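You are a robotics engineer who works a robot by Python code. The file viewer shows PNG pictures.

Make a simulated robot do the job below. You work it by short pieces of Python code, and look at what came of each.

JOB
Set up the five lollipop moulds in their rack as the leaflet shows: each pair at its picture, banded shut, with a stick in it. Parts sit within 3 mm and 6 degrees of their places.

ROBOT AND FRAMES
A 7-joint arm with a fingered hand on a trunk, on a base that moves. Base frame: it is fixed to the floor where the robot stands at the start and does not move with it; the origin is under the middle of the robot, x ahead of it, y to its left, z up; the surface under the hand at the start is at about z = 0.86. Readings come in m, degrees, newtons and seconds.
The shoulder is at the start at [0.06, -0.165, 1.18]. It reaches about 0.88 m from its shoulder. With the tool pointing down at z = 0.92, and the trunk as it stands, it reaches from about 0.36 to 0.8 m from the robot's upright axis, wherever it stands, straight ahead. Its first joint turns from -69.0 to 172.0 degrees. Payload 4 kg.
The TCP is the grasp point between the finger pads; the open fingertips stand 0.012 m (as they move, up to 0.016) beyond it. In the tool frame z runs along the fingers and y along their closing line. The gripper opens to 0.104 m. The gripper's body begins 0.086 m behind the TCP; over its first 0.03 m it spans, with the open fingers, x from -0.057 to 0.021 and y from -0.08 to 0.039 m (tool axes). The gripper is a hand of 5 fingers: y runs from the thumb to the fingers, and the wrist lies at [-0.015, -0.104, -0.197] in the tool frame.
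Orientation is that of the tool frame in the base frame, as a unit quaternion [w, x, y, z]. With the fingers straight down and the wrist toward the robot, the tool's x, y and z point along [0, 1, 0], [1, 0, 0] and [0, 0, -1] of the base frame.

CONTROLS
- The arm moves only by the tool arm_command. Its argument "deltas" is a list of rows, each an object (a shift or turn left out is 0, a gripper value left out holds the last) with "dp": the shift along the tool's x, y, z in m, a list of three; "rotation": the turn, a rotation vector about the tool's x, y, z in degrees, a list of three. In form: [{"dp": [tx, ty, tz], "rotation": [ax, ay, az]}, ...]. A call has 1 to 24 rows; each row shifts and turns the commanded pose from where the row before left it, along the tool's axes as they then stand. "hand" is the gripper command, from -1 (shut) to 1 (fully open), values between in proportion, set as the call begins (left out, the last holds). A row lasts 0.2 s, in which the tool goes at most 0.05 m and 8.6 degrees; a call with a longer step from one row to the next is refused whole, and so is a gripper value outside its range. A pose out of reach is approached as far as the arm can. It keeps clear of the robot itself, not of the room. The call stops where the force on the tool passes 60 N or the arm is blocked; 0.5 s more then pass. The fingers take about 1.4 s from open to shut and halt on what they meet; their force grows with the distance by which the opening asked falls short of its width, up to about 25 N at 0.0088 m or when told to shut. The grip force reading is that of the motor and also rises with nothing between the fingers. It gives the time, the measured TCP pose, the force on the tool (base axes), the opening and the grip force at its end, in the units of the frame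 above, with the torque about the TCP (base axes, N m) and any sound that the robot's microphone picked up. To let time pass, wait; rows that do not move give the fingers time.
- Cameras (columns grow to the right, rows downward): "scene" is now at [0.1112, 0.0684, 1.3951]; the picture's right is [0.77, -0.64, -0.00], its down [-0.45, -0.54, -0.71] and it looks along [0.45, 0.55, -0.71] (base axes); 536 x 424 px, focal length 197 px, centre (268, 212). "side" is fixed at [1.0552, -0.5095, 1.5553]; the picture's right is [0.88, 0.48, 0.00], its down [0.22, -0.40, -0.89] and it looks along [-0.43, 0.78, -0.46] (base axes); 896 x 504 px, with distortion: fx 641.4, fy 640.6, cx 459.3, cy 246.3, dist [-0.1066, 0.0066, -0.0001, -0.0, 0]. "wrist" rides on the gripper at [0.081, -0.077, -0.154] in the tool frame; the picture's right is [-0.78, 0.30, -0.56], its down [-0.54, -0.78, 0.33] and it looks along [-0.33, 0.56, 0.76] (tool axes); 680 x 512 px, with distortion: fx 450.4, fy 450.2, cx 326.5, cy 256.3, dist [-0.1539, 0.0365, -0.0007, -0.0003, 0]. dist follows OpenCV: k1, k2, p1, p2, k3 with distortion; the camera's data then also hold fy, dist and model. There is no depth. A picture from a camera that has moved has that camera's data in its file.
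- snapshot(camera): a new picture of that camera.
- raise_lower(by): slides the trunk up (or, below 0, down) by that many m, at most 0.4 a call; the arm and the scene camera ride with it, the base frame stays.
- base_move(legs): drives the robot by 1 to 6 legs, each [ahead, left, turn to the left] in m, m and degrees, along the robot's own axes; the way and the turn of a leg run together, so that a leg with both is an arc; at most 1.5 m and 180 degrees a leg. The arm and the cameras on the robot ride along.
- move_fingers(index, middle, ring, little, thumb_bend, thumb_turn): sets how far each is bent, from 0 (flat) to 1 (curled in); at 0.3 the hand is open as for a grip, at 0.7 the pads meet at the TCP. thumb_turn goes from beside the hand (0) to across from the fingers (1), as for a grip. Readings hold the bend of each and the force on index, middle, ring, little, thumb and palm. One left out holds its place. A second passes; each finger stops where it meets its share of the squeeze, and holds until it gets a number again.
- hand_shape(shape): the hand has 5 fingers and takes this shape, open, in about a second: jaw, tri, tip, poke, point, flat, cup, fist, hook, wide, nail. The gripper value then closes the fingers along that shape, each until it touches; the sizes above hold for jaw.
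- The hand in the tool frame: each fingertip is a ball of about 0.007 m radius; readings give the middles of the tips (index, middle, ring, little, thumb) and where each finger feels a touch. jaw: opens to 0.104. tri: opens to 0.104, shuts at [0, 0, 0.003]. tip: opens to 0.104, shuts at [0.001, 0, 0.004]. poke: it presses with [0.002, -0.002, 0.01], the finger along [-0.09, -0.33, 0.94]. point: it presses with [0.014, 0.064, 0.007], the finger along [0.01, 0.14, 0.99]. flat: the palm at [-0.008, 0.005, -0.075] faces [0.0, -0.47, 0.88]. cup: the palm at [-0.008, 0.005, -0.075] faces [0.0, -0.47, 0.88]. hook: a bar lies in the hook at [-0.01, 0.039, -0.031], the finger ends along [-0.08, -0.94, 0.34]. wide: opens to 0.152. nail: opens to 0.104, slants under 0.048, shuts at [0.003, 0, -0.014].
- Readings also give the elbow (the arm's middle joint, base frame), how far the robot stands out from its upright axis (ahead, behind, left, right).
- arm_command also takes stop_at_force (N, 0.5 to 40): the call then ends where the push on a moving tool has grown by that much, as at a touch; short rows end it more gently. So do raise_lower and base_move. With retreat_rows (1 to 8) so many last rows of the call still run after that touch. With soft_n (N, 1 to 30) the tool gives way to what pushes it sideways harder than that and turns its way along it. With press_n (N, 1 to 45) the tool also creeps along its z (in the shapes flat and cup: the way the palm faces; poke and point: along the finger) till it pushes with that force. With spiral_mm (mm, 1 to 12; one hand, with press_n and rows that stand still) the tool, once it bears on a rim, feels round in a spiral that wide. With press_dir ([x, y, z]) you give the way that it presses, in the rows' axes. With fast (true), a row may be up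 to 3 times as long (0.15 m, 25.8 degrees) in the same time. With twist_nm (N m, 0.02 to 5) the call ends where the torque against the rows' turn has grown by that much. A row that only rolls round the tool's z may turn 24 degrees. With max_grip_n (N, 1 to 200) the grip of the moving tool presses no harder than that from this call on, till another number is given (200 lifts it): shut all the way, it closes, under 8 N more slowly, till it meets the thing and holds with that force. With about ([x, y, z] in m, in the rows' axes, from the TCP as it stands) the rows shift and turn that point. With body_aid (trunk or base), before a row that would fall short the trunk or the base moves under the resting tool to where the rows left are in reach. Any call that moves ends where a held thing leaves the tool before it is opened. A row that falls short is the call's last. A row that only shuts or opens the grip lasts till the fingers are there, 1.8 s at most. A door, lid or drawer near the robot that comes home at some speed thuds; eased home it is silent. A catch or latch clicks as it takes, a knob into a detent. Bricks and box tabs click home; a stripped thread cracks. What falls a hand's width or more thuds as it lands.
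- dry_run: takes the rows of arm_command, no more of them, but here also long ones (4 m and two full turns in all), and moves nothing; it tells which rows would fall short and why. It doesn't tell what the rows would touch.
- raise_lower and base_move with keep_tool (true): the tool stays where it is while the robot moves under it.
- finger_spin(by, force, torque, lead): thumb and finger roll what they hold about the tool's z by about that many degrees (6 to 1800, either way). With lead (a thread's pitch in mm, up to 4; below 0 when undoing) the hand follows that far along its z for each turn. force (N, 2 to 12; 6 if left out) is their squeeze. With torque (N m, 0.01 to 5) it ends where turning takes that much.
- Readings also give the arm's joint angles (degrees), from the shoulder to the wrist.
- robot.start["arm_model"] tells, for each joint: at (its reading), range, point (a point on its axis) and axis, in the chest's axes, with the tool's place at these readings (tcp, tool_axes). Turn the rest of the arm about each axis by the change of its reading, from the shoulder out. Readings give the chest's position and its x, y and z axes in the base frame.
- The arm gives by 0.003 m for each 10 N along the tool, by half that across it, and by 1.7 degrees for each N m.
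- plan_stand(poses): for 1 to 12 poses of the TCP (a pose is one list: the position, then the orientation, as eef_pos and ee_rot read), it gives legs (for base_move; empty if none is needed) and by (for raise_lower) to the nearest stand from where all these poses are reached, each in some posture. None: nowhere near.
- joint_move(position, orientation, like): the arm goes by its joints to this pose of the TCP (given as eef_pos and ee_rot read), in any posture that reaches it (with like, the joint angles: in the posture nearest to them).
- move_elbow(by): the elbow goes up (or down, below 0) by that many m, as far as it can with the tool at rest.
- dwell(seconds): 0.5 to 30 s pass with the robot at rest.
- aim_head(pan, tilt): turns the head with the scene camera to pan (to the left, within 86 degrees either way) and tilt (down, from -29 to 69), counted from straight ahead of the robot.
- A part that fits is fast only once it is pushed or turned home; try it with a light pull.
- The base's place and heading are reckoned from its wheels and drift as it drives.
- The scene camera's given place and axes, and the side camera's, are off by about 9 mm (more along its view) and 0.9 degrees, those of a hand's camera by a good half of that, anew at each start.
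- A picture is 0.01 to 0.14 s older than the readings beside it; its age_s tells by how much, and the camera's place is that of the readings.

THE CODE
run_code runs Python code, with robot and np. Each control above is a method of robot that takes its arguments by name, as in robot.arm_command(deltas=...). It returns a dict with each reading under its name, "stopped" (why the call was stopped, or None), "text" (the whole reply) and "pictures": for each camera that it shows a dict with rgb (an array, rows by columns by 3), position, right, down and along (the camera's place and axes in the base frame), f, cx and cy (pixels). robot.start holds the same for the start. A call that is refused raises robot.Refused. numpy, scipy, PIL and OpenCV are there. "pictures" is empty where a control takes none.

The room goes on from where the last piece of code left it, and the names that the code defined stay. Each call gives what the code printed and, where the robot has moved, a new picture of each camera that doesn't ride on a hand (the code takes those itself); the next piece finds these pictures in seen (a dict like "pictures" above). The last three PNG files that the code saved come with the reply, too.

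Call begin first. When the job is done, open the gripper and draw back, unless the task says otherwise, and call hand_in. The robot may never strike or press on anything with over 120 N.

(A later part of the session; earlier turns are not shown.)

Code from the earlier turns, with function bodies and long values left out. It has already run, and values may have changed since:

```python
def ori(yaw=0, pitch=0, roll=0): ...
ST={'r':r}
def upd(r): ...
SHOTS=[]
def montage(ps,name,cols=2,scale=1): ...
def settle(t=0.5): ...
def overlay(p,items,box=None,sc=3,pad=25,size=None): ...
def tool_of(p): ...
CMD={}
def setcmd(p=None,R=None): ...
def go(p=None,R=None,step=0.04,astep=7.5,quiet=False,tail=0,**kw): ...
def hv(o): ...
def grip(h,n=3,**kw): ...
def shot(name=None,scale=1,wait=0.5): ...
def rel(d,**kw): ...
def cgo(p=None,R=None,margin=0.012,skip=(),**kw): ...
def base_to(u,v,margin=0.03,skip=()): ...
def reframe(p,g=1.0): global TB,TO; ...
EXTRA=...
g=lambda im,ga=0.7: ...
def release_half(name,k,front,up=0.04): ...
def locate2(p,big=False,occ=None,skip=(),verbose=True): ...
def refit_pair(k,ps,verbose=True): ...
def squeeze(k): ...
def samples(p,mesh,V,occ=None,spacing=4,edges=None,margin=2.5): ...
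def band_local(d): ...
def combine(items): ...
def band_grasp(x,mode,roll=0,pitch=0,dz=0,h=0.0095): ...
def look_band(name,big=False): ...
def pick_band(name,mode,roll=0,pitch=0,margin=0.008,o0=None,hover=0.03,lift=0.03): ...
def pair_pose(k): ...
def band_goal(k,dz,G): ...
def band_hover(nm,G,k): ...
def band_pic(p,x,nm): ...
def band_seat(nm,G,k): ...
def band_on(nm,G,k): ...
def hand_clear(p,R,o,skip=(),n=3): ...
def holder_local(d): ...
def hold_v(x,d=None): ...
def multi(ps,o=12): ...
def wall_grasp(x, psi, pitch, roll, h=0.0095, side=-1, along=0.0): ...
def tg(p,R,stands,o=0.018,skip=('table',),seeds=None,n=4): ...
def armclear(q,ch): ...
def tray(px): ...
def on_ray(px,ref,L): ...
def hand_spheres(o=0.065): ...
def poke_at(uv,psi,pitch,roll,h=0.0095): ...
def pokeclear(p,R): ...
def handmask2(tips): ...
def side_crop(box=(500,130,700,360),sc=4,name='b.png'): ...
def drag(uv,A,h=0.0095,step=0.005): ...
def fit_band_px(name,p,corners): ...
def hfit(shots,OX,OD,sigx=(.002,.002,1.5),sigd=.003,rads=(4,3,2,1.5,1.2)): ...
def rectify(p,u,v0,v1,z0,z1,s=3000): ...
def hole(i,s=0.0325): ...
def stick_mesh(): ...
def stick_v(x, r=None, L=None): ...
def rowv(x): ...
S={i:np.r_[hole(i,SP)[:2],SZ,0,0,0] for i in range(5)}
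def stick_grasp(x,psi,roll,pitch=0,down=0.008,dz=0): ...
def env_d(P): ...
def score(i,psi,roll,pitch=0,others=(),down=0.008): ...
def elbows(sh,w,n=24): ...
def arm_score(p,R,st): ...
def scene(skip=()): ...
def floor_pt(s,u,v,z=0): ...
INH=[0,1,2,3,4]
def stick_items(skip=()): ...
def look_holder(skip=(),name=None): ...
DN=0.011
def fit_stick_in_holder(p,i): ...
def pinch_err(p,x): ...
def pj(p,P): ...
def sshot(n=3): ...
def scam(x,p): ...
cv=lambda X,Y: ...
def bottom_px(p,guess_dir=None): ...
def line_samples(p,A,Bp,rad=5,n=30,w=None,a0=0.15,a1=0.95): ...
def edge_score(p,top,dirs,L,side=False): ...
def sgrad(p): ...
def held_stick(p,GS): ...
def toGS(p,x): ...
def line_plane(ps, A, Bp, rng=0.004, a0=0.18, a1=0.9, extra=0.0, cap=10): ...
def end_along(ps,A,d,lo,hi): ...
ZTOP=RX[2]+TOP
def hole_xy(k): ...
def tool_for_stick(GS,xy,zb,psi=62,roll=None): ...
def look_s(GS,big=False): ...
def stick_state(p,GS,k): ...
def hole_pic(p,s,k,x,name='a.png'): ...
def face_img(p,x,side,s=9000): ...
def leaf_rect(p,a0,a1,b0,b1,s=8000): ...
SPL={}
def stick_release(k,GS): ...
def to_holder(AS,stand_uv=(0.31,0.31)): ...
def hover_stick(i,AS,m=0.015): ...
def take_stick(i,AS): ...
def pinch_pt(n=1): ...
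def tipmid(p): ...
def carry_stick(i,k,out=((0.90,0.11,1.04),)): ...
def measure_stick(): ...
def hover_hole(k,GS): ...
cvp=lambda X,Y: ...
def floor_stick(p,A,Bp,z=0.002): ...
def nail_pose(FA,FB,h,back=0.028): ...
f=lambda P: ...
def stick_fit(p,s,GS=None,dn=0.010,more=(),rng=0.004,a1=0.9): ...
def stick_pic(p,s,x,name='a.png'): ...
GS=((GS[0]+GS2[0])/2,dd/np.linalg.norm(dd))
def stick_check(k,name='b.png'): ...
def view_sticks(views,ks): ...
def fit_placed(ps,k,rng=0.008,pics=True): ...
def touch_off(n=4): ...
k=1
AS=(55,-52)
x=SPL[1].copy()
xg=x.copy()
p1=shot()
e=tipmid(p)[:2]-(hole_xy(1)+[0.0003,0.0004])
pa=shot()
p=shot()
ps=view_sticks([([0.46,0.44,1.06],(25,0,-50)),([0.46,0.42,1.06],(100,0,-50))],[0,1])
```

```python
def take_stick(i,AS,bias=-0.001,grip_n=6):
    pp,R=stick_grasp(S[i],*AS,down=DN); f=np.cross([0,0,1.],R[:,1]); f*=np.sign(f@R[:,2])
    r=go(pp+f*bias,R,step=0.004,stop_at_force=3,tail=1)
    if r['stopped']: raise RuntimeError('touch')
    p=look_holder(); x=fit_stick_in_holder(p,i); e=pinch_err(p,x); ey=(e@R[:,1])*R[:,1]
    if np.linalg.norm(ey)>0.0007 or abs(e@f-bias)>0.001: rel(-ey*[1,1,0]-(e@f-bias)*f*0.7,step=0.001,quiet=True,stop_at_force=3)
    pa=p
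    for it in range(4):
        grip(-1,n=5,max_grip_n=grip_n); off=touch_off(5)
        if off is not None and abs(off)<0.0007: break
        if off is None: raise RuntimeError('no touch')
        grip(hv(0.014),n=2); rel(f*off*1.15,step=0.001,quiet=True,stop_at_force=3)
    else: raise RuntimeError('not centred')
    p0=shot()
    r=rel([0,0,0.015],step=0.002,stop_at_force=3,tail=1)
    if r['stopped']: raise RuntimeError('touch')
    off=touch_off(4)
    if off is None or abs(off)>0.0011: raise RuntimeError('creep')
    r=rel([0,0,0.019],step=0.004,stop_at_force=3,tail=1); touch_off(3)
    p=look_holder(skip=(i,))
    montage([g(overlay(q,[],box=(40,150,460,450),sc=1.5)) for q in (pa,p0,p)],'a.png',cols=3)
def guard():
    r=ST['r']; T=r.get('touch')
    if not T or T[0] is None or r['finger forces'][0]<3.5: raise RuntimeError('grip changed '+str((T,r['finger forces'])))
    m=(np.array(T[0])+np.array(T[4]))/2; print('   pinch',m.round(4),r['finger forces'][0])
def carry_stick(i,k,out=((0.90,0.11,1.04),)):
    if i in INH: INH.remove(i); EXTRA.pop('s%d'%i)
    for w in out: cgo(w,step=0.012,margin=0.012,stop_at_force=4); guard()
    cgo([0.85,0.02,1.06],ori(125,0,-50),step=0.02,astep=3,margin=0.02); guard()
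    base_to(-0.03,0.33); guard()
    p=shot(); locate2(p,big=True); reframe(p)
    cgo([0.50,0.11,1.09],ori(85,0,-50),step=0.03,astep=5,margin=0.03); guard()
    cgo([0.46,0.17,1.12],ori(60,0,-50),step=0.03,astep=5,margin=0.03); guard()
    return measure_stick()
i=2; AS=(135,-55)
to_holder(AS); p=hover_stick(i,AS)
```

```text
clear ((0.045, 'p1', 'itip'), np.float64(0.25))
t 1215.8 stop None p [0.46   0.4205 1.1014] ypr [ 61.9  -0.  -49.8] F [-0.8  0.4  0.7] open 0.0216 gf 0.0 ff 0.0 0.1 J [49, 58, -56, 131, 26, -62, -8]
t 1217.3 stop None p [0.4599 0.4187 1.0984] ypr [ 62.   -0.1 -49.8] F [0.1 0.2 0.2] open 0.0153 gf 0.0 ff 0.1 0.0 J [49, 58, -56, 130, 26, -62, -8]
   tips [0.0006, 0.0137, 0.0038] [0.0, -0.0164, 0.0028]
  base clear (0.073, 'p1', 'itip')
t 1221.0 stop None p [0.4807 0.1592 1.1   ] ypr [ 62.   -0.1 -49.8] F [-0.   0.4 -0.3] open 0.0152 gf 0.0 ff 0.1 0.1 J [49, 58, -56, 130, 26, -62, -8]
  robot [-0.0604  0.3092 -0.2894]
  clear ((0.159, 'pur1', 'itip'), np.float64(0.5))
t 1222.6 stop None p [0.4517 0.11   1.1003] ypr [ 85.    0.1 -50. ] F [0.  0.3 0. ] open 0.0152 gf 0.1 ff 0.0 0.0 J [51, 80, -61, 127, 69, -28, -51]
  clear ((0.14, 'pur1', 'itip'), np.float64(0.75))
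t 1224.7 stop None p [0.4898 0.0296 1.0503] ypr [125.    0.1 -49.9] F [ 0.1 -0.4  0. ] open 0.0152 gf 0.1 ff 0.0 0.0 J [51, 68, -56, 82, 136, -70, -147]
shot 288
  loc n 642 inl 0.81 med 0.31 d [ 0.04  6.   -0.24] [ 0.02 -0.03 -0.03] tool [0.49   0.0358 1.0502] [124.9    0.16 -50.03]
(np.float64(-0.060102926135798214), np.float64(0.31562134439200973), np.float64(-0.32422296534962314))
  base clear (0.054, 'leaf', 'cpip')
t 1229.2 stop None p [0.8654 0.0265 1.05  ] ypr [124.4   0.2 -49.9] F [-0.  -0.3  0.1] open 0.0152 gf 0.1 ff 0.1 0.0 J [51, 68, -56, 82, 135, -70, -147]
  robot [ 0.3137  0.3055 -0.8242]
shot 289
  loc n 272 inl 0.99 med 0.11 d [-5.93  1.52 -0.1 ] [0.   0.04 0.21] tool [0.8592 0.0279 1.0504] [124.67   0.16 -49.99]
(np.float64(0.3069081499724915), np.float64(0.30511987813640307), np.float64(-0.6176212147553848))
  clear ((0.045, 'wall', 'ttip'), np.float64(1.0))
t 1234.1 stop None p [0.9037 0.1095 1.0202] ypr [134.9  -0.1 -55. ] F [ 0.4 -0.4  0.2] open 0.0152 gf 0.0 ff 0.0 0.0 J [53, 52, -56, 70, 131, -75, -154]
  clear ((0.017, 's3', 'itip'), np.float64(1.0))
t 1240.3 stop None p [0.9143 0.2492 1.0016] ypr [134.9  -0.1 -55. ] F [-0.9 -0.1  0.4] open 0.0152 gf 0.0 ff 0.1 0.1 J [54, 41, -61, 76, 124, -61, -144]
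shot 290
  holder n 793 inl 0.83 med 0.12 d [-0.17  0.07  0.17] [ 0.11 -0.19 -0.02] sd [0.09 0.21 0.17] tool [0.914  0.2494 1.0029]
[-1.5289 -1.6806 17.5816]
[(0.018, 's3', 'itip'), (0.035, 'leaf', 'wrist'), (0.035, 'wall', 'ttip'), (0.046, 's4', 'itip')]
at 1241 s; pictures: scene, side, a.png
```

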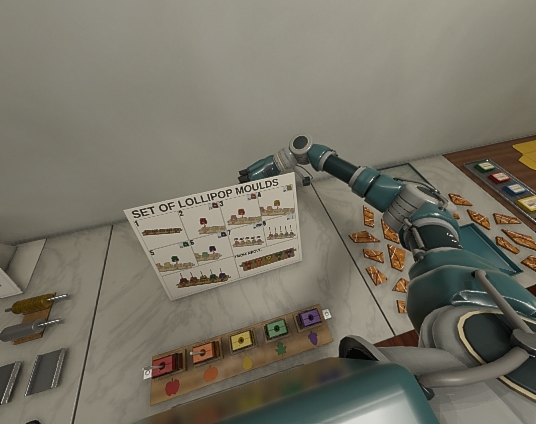

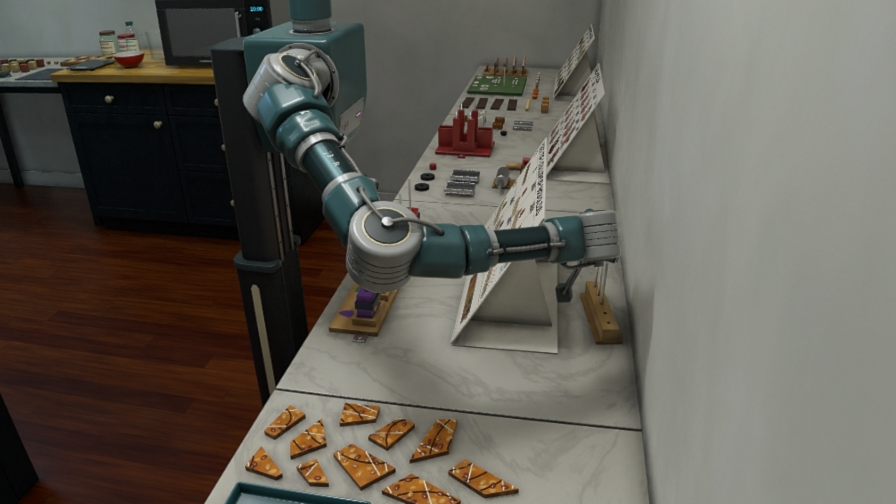

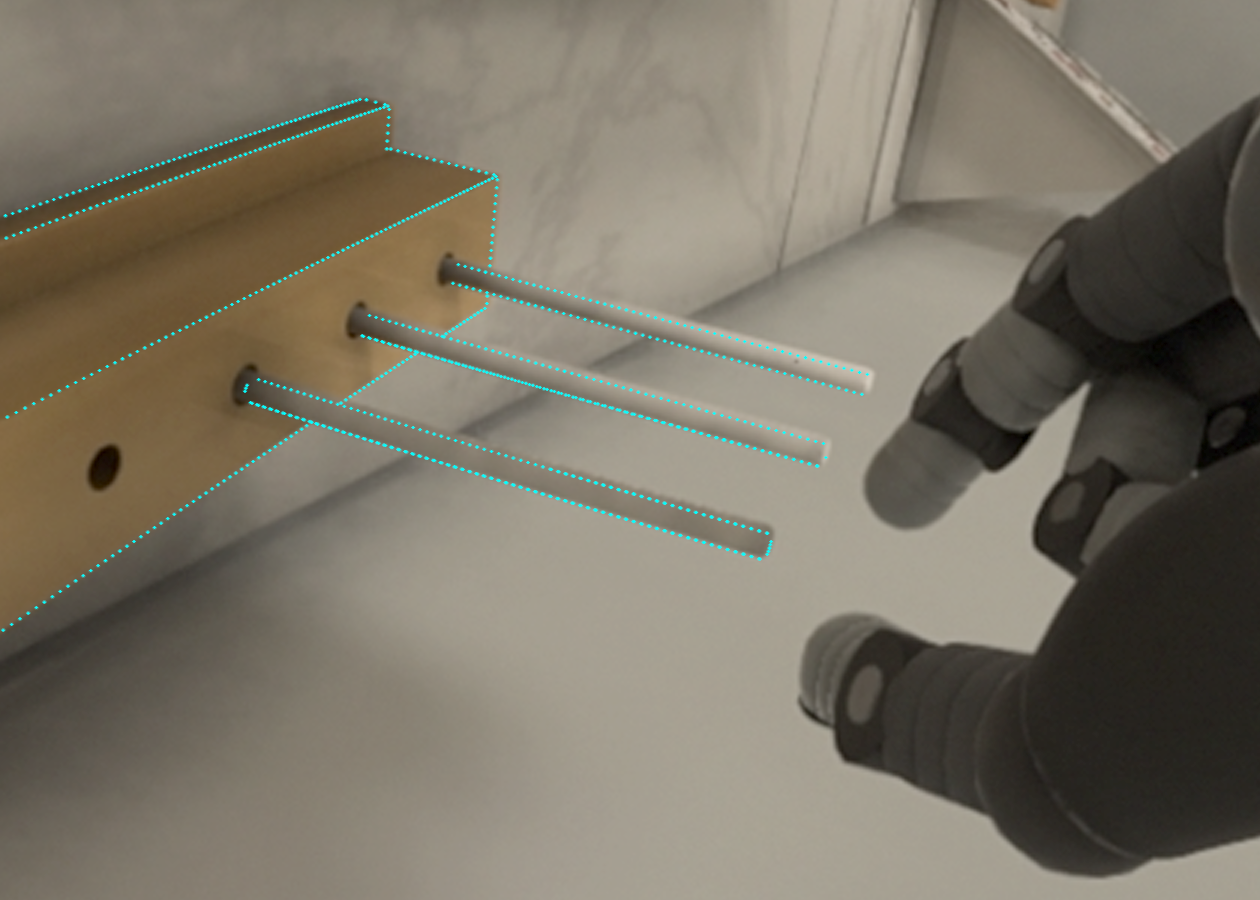

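```python
take_stick(i,AS)
```

```text
t 1242.9 stop None p [0.9165 0.2496 0.974 ] ypr [135.4   0.3 -54.9] F [-0.1  0.3  0.5] open 0.0152 gf 0.0 ff 0.0 0.0 J [53, 39, -63, 73, 124, -60, -149]
shot 291
  holder n 510 inl 0.77 med 0.17 d [-1.13 -1.31 -0.01] [ 0.23 -0.17  0.12] sd [0.08 0.14 0.12] tool [0.9151 0.2492 0.9737]
  stick n 116 inl 0.73 d [-0.02  0.01 -0.  ] [-0.1  -0.04]
  pinch: along closing -0.93  along finger -1.63  z -11.56
t 1246.0 stop None p [0.9151 0.2508 0.9746] ypr [135.4   0.3 -54.9] F [-0.  -0.  -0.1] open 0.0002 gf 6.2 ff 6.0 5.8 J [53, 39, -63, 73, 124, -60, -148]
   tips [0.0018, 0.0083, 0.0042] [0.0003, -0.0063, 0.0037]
  touch along finger (idx,thumb,abs) [1.56 0.61 1.09] each [1.1 0.9 1.2 1.1 1.2] F 6.0
t 1250.4 stop None p [0.9152 0.2508 0.9746] ypr [135.4   0.3 -54.9] F [-0.   0.1  0.1] open 0.0127 gf 0.0 ff 0.1 0.0 J [53, 39, -63, 73, 124, -60, -148]
   tips [0.0004, 0.0143, 0.004] [0.0004, -0.0145, 0.0028]
t 1253.2 stop None p [0.9161 0.253  0.9724] ypr [135.4   0.3 -54.9] F [ 0.   0.1 -0. ] open 0.002 gf 6.3 ff 5.7 5.8 J [53, 39, -63, 73, 124, -60, -148]
   tips [0.001, 0.0082, 0.0043] [-0.0006, -0.0083, 0.0033]
  touch along finger (idx,thumb,abs) [-0.26  0.09  0.27] each [-0.1  0.3  0.4  0.6  0.2] F 5.7
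shot 292
t 1258.2 stop None p [0.9169 0.2517 0.9889] ypr [135.4   0.3 -54.9] F [-0.9 -0.3  0.4] open 0.002 gf 6.0 ff 5.7 5.5 J [54, 40, -62, 74, 124, -60, -146]
  touch along finger (idx,thumb,abs) [-0.38  0.3   0.32] each [0.1 0.4 0.3 0.4] F 5.7
t 1261.6 stop None p [0.9163 0.2515 1.0071] ypr [135.4   0.3 -54.9] F [-0.1  0.1 -0.5] open 0.002 gf 5.7 ff 5.6 5.7 J [55, 40, -62, 76, 123, -61, -144]
  touch along finger (idx,thumb,abs) [0.32 1.52 0.64] each [0.6 0.3 1. ] F 5.6
shot 293
  holder n 712 inl 0.89 med 0.11 d [-0.76 -2.7   0.45] [ 0.1  -0.25 -0.06] sd [0.09 0.25 0.18] tool [0.9157 0.2496 1.007 ]
at 1264 s; pictures: scene, side, a.png
```

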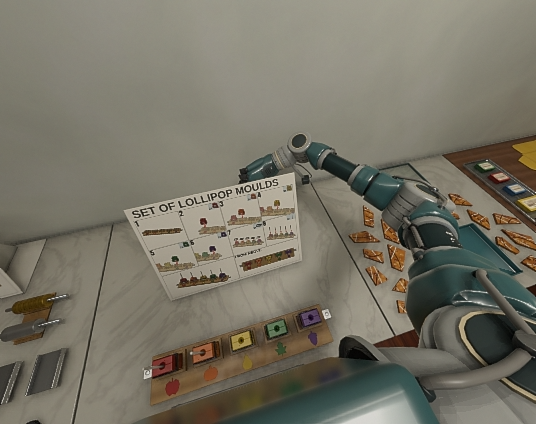

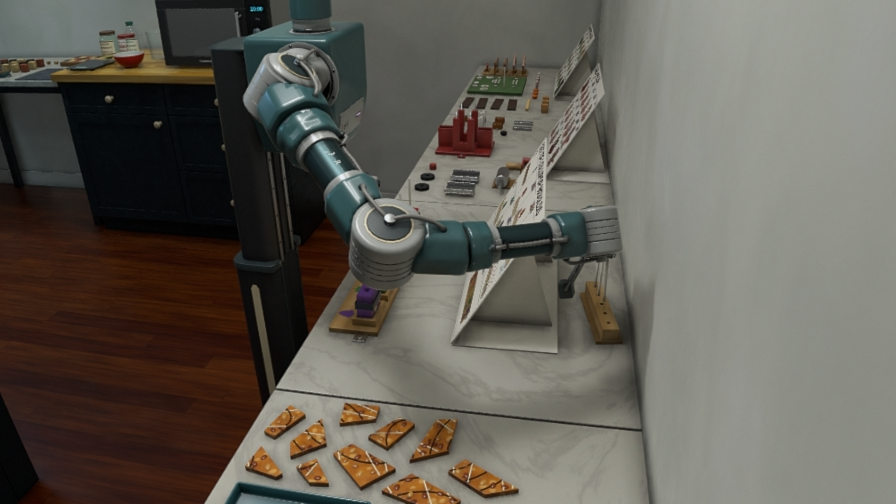

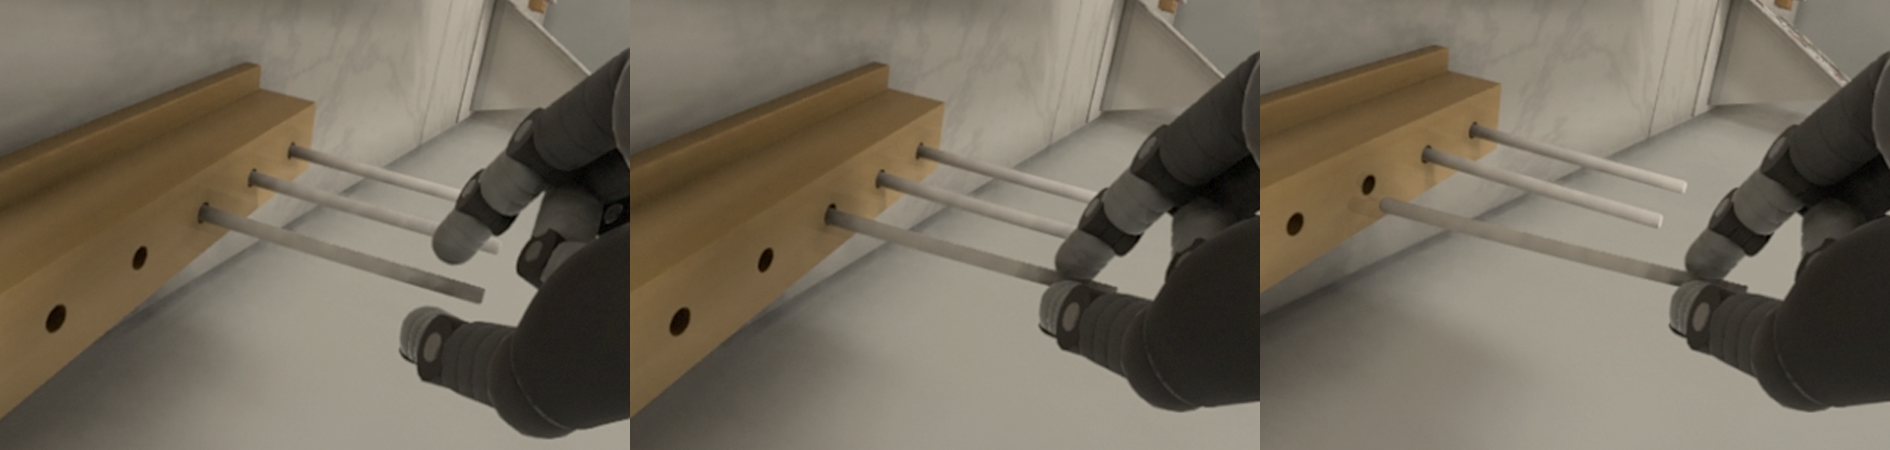

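```python
k=2; GS=carry_stick(i,k,out=((0.905,0.11,1.03),)); guard(); hover_hole(k,GS); guard()
```

```text
clear ((0.034, 'wall', 'ttip'), np.float64(0.2))
t 1269.8 stop None p [0.9051 0.111  1.031 ] ypr [135.2   0.3 -54.9] F [-0.5  0.1 -0.2] open 0.002 gf 5.8 ff 5.6 5.6 J [55, 52, -56, 71, 131, -75, -153]
   pinch [0.0006 0.0004 0.0038] 5.6
  clear ((0.047, 'leaf', 'cprox'), np.float64(0.25))
t 1271.6 stop None p [0.849  0.0228 1.0604] ypr [125.    0.  -49.6] F [0.3 0.6 0.2] open 0.002 gf 5.9 ff 5.6 5.7 J [50, 70, -54, 84, 136, -71, -146]
   pinch [0.0003 0.0003 0.0046] 5.6
  base clear (0.062, 'leaf', 'cpip')
t 1275.3 stop None p [0.5031 0.0475 1.0614] ypr [125.2  -0.  -49.6] F [ 0.1  0.  -0. ] open 0.002 gf 5.7 ff 5.6 5.6 J [50, 70, -54, 84, 136, -71, -146]
  robot [-0.0371  0.3335 -0.2176]
   pinch [0.0003 0.0007 0.0042] 5.6
shot 294
  loc n 674 inl 0.80 med 0.33 d [ 5.07  1.07 -0.34] [0.03 0.02 0.04] tool [0.5088 0.0479 1.0614] [125.2   -0.08 -49.64]
  clear ((0.14, 'pur2', 'itip'), np.float64(0.25))
t 1278.0 stop None p [0.5    0.1088 1.0905] ypr [ 85.1   0.3 -49.9] F [ 0.7 -0.2 -0.2] open 0.0017 gf 2.5 ff 2.6 2.7 J [52, 80, -62, 121, 79, -26, -63]
Traceback (most recent call last):
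  File "code164", line 1, in <module>
    k=2; GS=carry_stick(i,k,out=((0.905,0.11,1.03),)); guard(); hover_hole(k,GS); guard()
            ~~~~~~~~~~~^^^^^^^^^^^^^^^^^^^^^^^^^^^^^^
  File "code162", line 32, in carry_stick
    cgo([0.50,0.11,1.09],ori(85,0,-50),step=0.03,astep=5,margin=0.03); guard()
                                                                       ~~~~~^^
  File "code162", line 24, in guard
    if not T or T[0] is None or r['finger forces'][0]<3.5: raise RuntimeError('grip changed '+str((T,r['finger forces'])))
                                                           ^^^^^^^^^^^^^^^^^^^^^^^^^^^^^^^^^^^^^^^^^^^^^^^^^^^^^^^^^^^^^^^
RuntimeError: grip changed ([[0.0009, 0.0026, 0.0051], None, None, None, [0.0003, -0.0021, 0.0038]], [2.6, 0.1, 0.0, 0.0, 2.7, 0.1])
at 1278 s; pictures: scene, side
```

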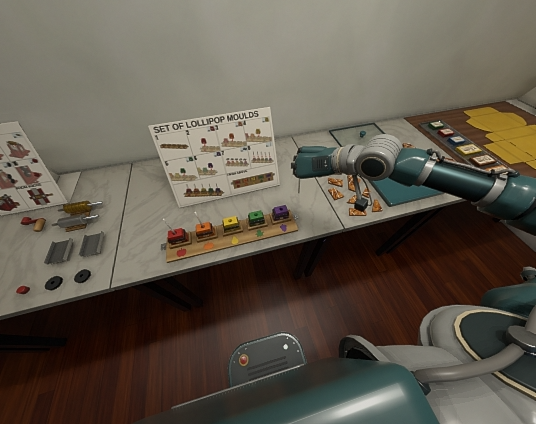

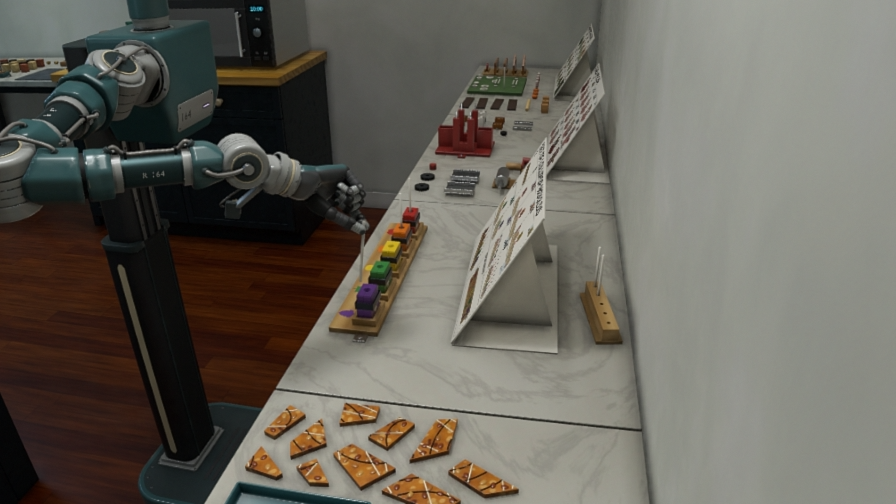

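```python
p=shot(); T=[]
for _ in range(4):
    r=settle(0.5); T.append((np.array(r['touch'][0])+np.array(r['touch'][4]))/2)
print(np.round(np.mean(T,0)*1000,2),np.round(np.std(T,0)*1000,2),r['finger forces'],r['fingertips'],r['opening'])
montage([g(overlay(q,[],box=(270,300,380,380),sc=6),0.6) for q in (SHOTS[293],SHOTS[294],p)],'a.png',cols=3)
```

```text
shot 295
[0.43 0.59 4.46] [0.22 0.07 0.16] [2.7, 0.0, 0.0, 0.0, 2.6, 0.1] [[0.0016, 0.0083, 0.0044], [-0.0082, -0.0044, -0.0542], [-0.0253, -0.0064, -0.0613], [-0.0363, -0.0076, -0.0671], [0.0012, -0.008, 0.0029]] 0.0017
at 1281 s; pictures: scene, side, a.png
```

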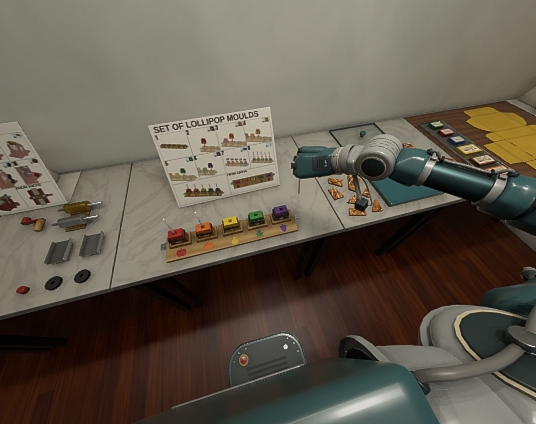

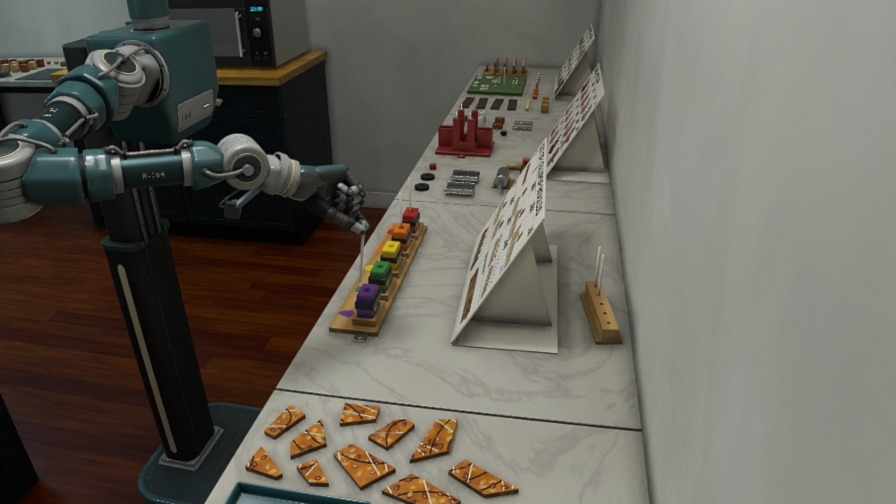

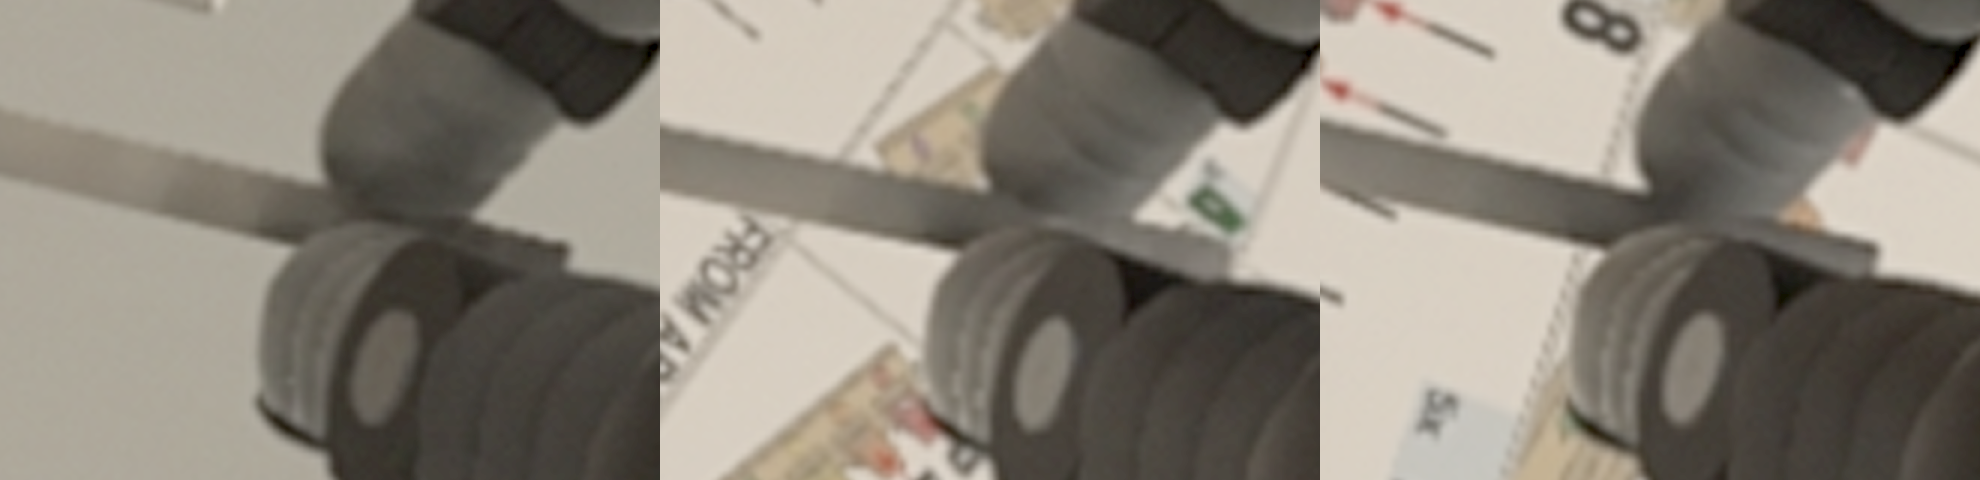

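```python
def guard():
    r=ST['r']; T=r.get('touch')
    if not T or T[0] is None or T[4] is None or r['finger forces'][0]<1.5: raise RuntimeError('grip changed '+str((T,r['finger forces'])))
    m=(np.array(T[0])+np.array(T[4]))/2; R=CMD['R']; f=np.cross([0,0,1.],R[:,1]); f/=np.linalg.norm(f); f*=np.sign(f@R[:,2]); o=(m-[0.0004,0,0.0035])@(R.T@f)
    print('   pinch off %.1f'%(o*1000),'F',r['finger forces'][0])
    if abs(o)>0.002: raise RuntimeError('creep')
cgo([0.46,0.17,1.12],ori(60,0,-50),step=0.03,astep=5,margin=0.03); guard()
def measure_stick():
    pts=[pinch_pt()]
    p=shot(); pts.append(pinch_pt()); settle(0.5); pts.append(pinch_pt()); p['pinch']=np.mean(pts,0); locate2(p); setcmd(*tool_of(p)); s=sshot()
    GS,x=stick_fit(p,s,dn=0.0115); stick_pic(p,s,x,'b.png'); print(p['pinch'],GS); return GS
GS=measure_stick(); guard(); hover_hole(k,GS); guard()
```

```text
clear ((0.159, 'pur2', 'itip'), np.float64(0.33))
t 1282.1 stop None p [0.4597 0.1703 1.1212] ypr [ 59.8  -0.3 -49.8] F [-0.4 -0.7  0.7] open 0.0017 gf 2.7 ff 2.6 2.4 J [51, 65, -58, 141, 27, -67, -1]
   pinch off 0.7 F 2.6
shot 296
  loc n 672 inl 0.83 med 0.27 d [ 1.31 -1.5  -0.48] [0.05 0.01 0.06] tool [0.4608 0.1691 1.1199] [ 59.94  -0.2  -49.77]
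  scores 25.6 81.4 offs [-0.0002 -0.0003] [ 0.0009 -0.0021] tilt u,v [-6.89 -0.7 ] pinch off wrist 0.2 side -0.6 below pinch 102.3 (e 99)
[0.0005 0.0004 0.0043] (array([-0.0099,  0.0012, -0.0028]), array([ 0.8208, -0.0741,  0.5664]))
   pinch off 0.6 F 2.6
  clear ((0.189, 'pur1', 'itip'), np.float64(0.5))
t 1284.0 stop None p [0.4695 0.2007 1.14  ] ypr [ 61.7   0.2 -50.4] F [-1.  -0.3 -0.6] open 0.0017 gf 3.0 ff 2.6 2.5 J [56, 58, -58, 139, 30, -72, -4]
  base clear (0.14, 'p1', 'itip')
t 1286.9 stop None p [0.4311 0.336  1.1411] ypr [ 62.2   0.3 -50.2] F [ 0.1 -0.  -0.1] open 0.0017 gf 2.7 ff 2.5 2.5 J [56, 58, -58, 139, 30, -72, -4]
  robot [-0.0684  0.4711 -0.5752]
  clear ((0.077, 'p1', 'ipip'), np.float64(1.0))
t 1288.3 stop None p [0.4771 0.3463 1.069 ] ypr [ 62.1  -4.2 -55.6] F [0.5 0.9 0. ] open 0.0017 gf 3.0 ff 2.6 2.4 J [44, 54, -62, 129, 7, -59, 0]
shot 297
  loc n 676 inl 0.80 med 0.25 d [ 0.12 -2.14  0.15] [-0.06  0.02 -0.12] tool [0.4771 0.3444 1.0695] [ 62.01  -4.14 -55.59]
  tip-hole [ 1.25 -2.05 34.14] tilt [ 0.12 -0.19]
t 1290.4 stop None p [0.476  0.3447 1.0413] ypr [ 62.   -4.2 -55.6] F [-0.7 -0.2  0.5] open 0.0017 gf 2.4 ff 2.5 2.5 J [40, 53, -62, 127, 2, -56, 1]
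shot 298
  loc n 961 inl 0.80 med 0.29 d [ 0.8   0.66 -0.16] [ 0.01 -0.05 -0.06] tool [0.4761 0.3467 1.0412] [ 61.97  -4.13 -55.6 ]
  tip-hole [0.26 0.22 5.82] tilt [ 0.12 -0.2 ]
   pinch off 1.7 F 2.4
at 1291 s; pictures: scene, side, b.png, a.png
```

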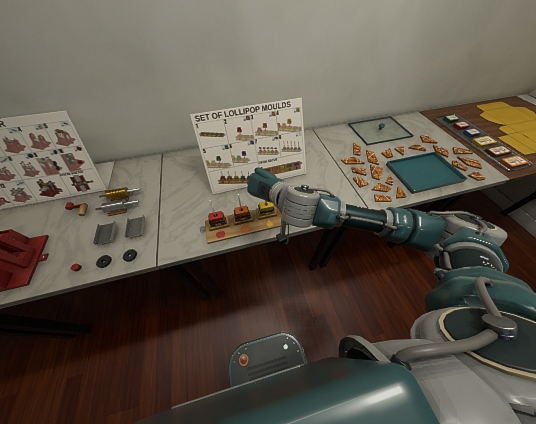

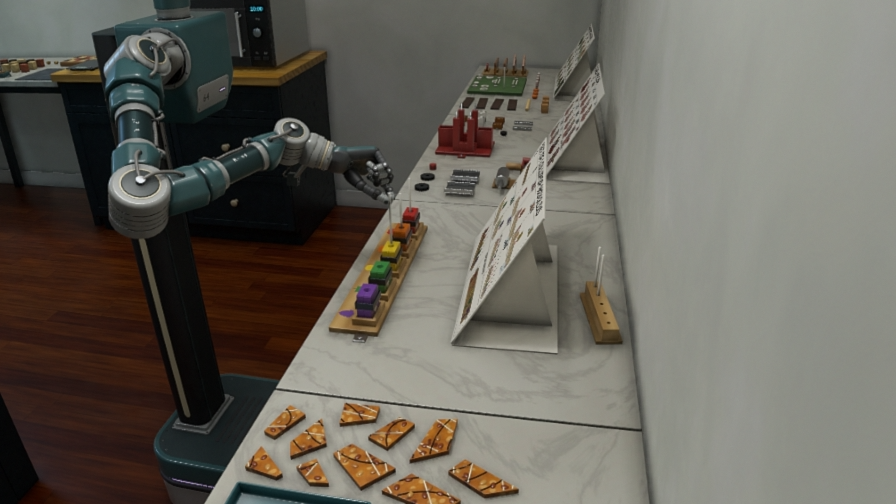

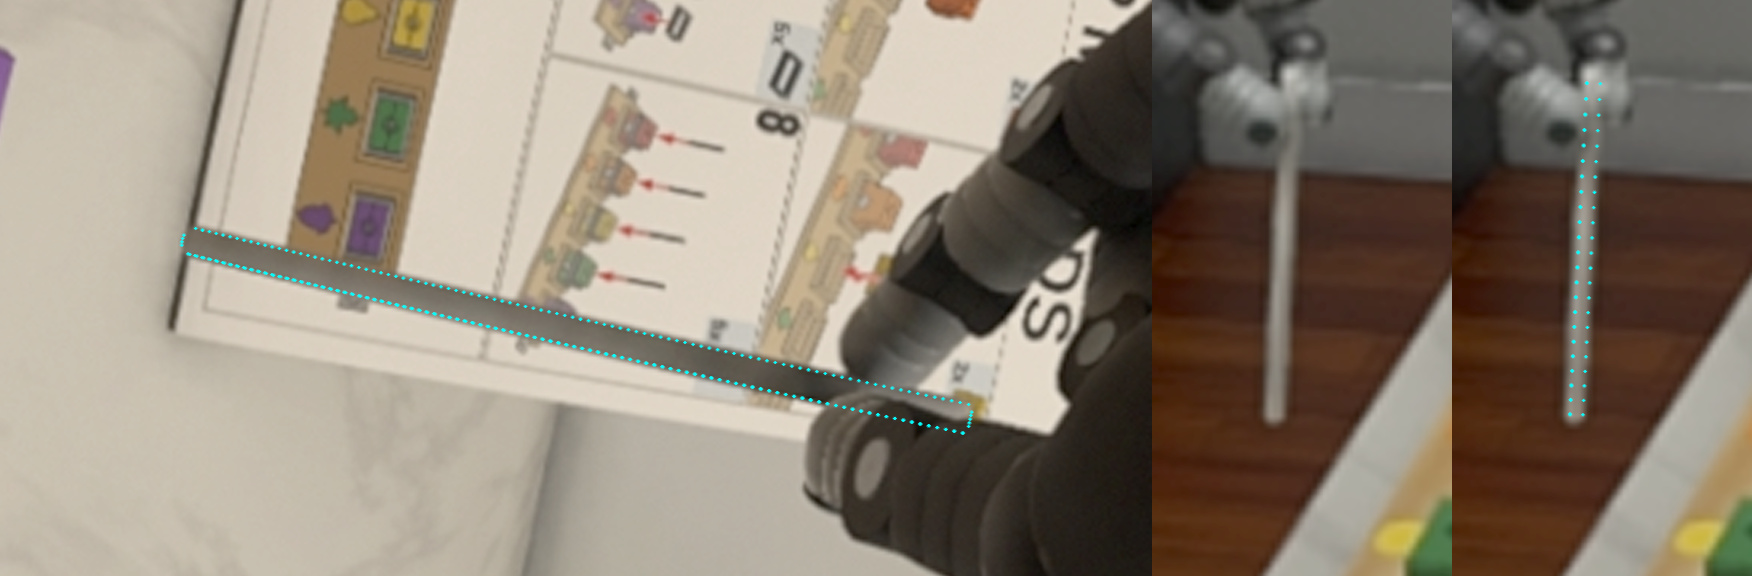

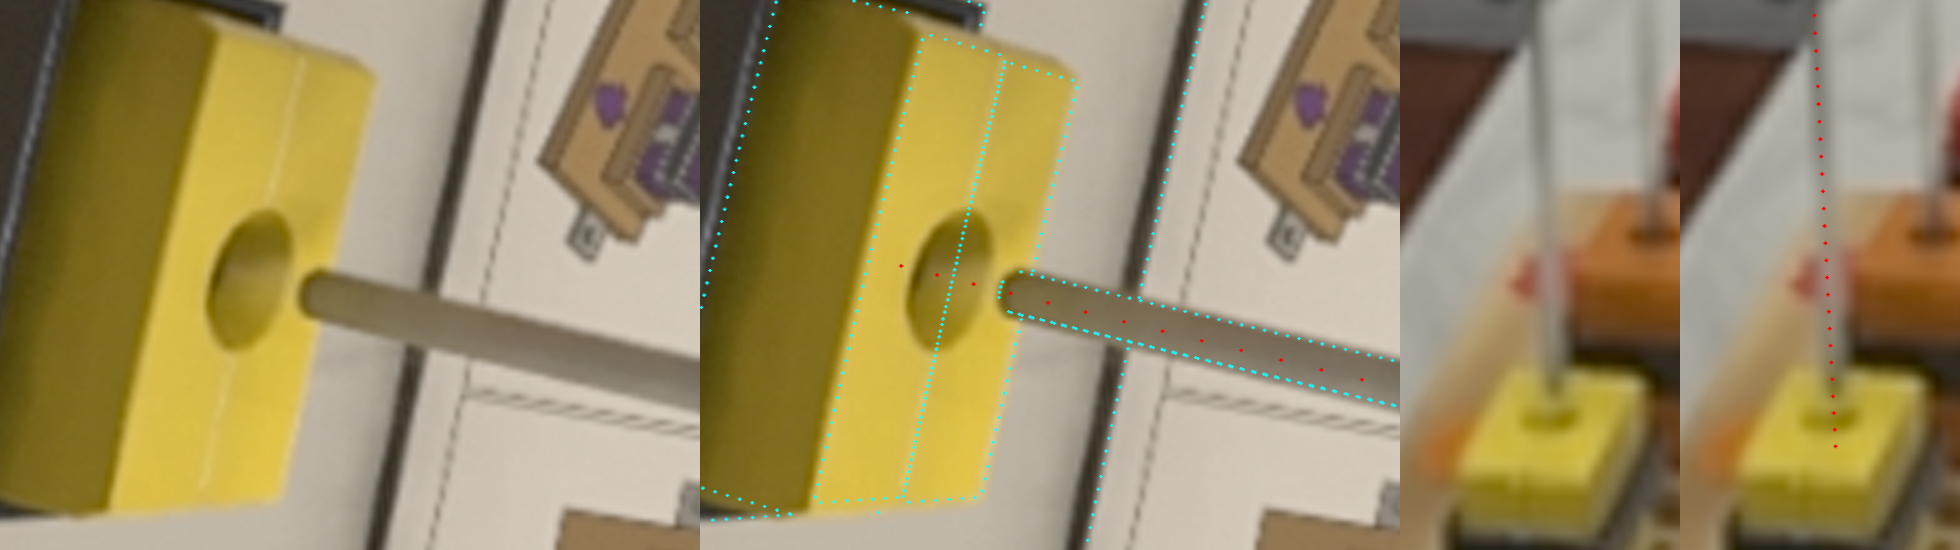

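```python
def insert(k,GS,trim=(0,0)):
    r=rel([trim[0],trim[1],-0.004],step=0.002,stop_at_force=2.2,quiet=True)
    if r['stopped']: raise RuntimeError('touch')
    r=rel([0,0,-0.020],step=0.0015,stop_at_force=2.2,tail=1)
    p=look_s(GS); e=stick_state(p,GS,k)
    if not r['stopped']:
        r=go(*tool_for_stick(GS,hole_xy(k)+np.array(trim)*0.5,ZTOP-0.034),step=0.001,stop_at_force=2.2,tail=2)
        p=look_s(GS); e=stick_state(p,GS,k)
    s=sshot(); hole_pic(p,s,k,held_stick(p,GS),'a.png'); print(ST['r'].get('mean force'),ST['r'].get('touch'))
    return p,e
p,e=insert(k,GS,(-0.0007,-0.0002))
```

```text
t 1295.1 stop None p [0.4741 0.3458 1.0159] ypr [ 62.   -4.1 -55.6] F [-0.4 -0.2  0.8] open 0.0017 gf 3.0 ff 2.5 2.5 J [37, 52, -63, 125, -2, -54, 3]
shot 299
  loc n 1133 inl 0.82 med 0.29 d [ 0.66 -0.57  0.62] [ 0.04 -0.02  0.  ] tool [0.4749 0.3463 1.0161] [ 61.99  -4.15 -55.59]
  tip-hole [ -0.88  -0.12 -19.29] tilt [ 0.13 -0.18]
t 1299.2 stop None p [0.475  0.3457 1.0009] ypr [ 62.2  -4.7 -55.4] F [ 0.1 -0.1  2. ] open 0.0017 gf 2.9 ff 2.4 2.4 J [36, 52, -64, 123, -5, -52, 5]
shot 300
  loc n 1119 inl 0.86 med 0.30 d [1.07 0.   0.56] [ 0.02 -0.02 -0.06] tool [0.476  0.3457 1.0015] [ 61.94  -4.58 -55.39]
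  tip-hole [  0.3    0.12 -33.88] tilt [0.16 0.29]
[-0.35, -0.04, 1.5] [[0.001, 0.0023, 0.0045], None, None, None, [0.0004, -0.0024, 0.0045]]
at 1300 s; pictures: scene, side, a.png
```

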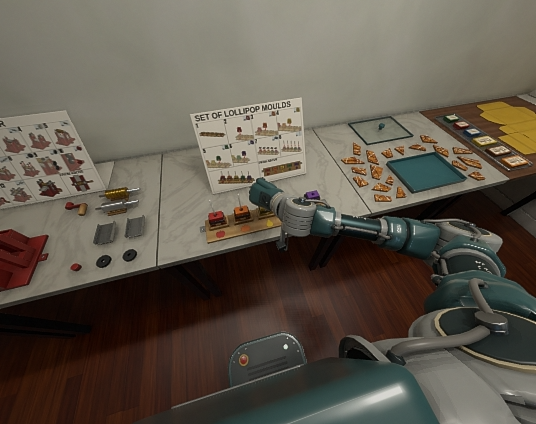

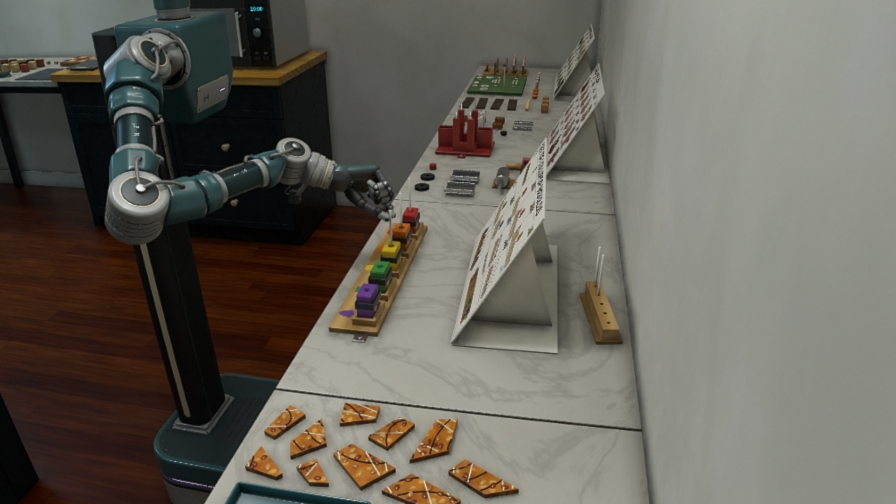

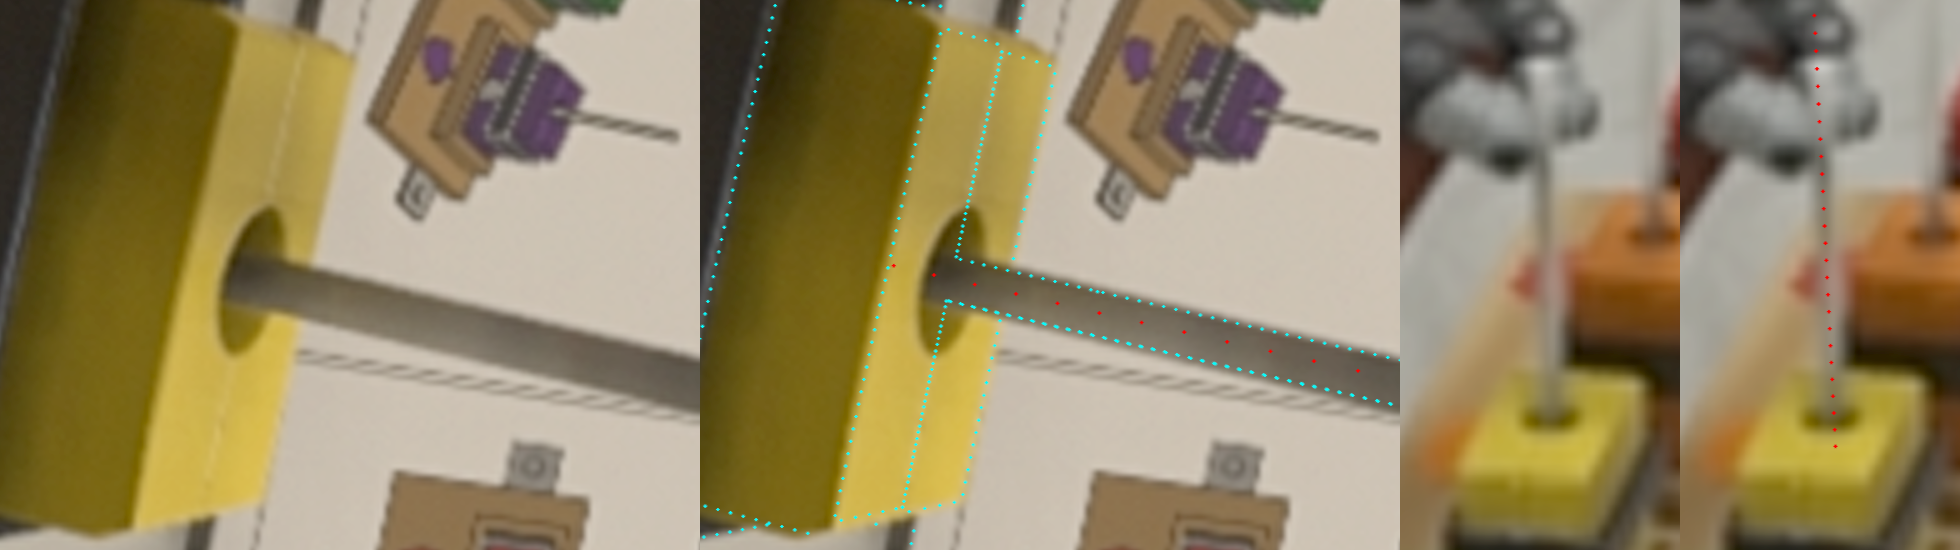

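```python
def release_check(k,trim=(0,0),ks=None):
    rel([trim[0],trim[1],0.0003],quiet=True)
    grip(hv(0.008),n=2); grip(hv(0.02),n=2)
    rel([0,0,0.035],step=0.004,quiet=True)
    EXTRA['p%d'%k]=(np.r_[hole_xy(k),ZTOP,0,0,0],[0.006,0.006,0.043],0.043)
    v=hole_xy(k)[1]
    ps=view_sticks([([0.465,v+0.005,1.06],(25,0,-50)),([0.465,v-0.015,1.06],(100,0,-50))],[k])
    montage(sum([fit_placed(ps,j) for j in (ks or [k])],[]),'a.png')
release_check(k,(-0.0008,0))
```

```text
t 1301.2 stop None p [0.4746 0.3464 1.0014] ypr [ 62.1  -4.5 -55.4] F [ 0.1 -0.2  0.4] open 0.0074 gf 0.1 ff 0.0 0.2 J [36, 52, -64, 123, -5, -52, 5]
   tips [0.0014, 0.0103, 0.0041] [0.0001, -0.0103, 0.0036]
t 1302.0 stop None p [0.4747 0.3464 1.0016] ypr [ 62.1  -4.5 -55.4] F [ 0.2 -0.2  0.5] open 0.0195 gf 0.1 ff 0.0 0.0 J [36, 52, -64, 123, -5, -52, 5]
   tips [0.0003, 0.0151, 0.0038] [-0.0001, -0.0181, 0.0033]
shot 301
  loc n 1180 inl 0.78 med 0.27 d [ 1.18 -1.16  0.44] [-0.05 -0.02  0.22] tool [0.4648 0.3501 1.0599] [ 25.12   0.19 -49.63]
shot 302
  loc n 1112 inl 0.86 med 0.28 d [ 1.51 -0.01 -0.14] [ 0.06  0.03 -0.  ] tool [0.4652 0.3295 1.0599] [ 99.61   0.01 -50.17]
  stick 2 at rim [ 0.32 -0.51] top [0.51 0.25] lean [0.13 0.52] out [np.float64(82.7), np.float64(81.0)]
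at 1311 s; pictures: scene, side, a.png
```

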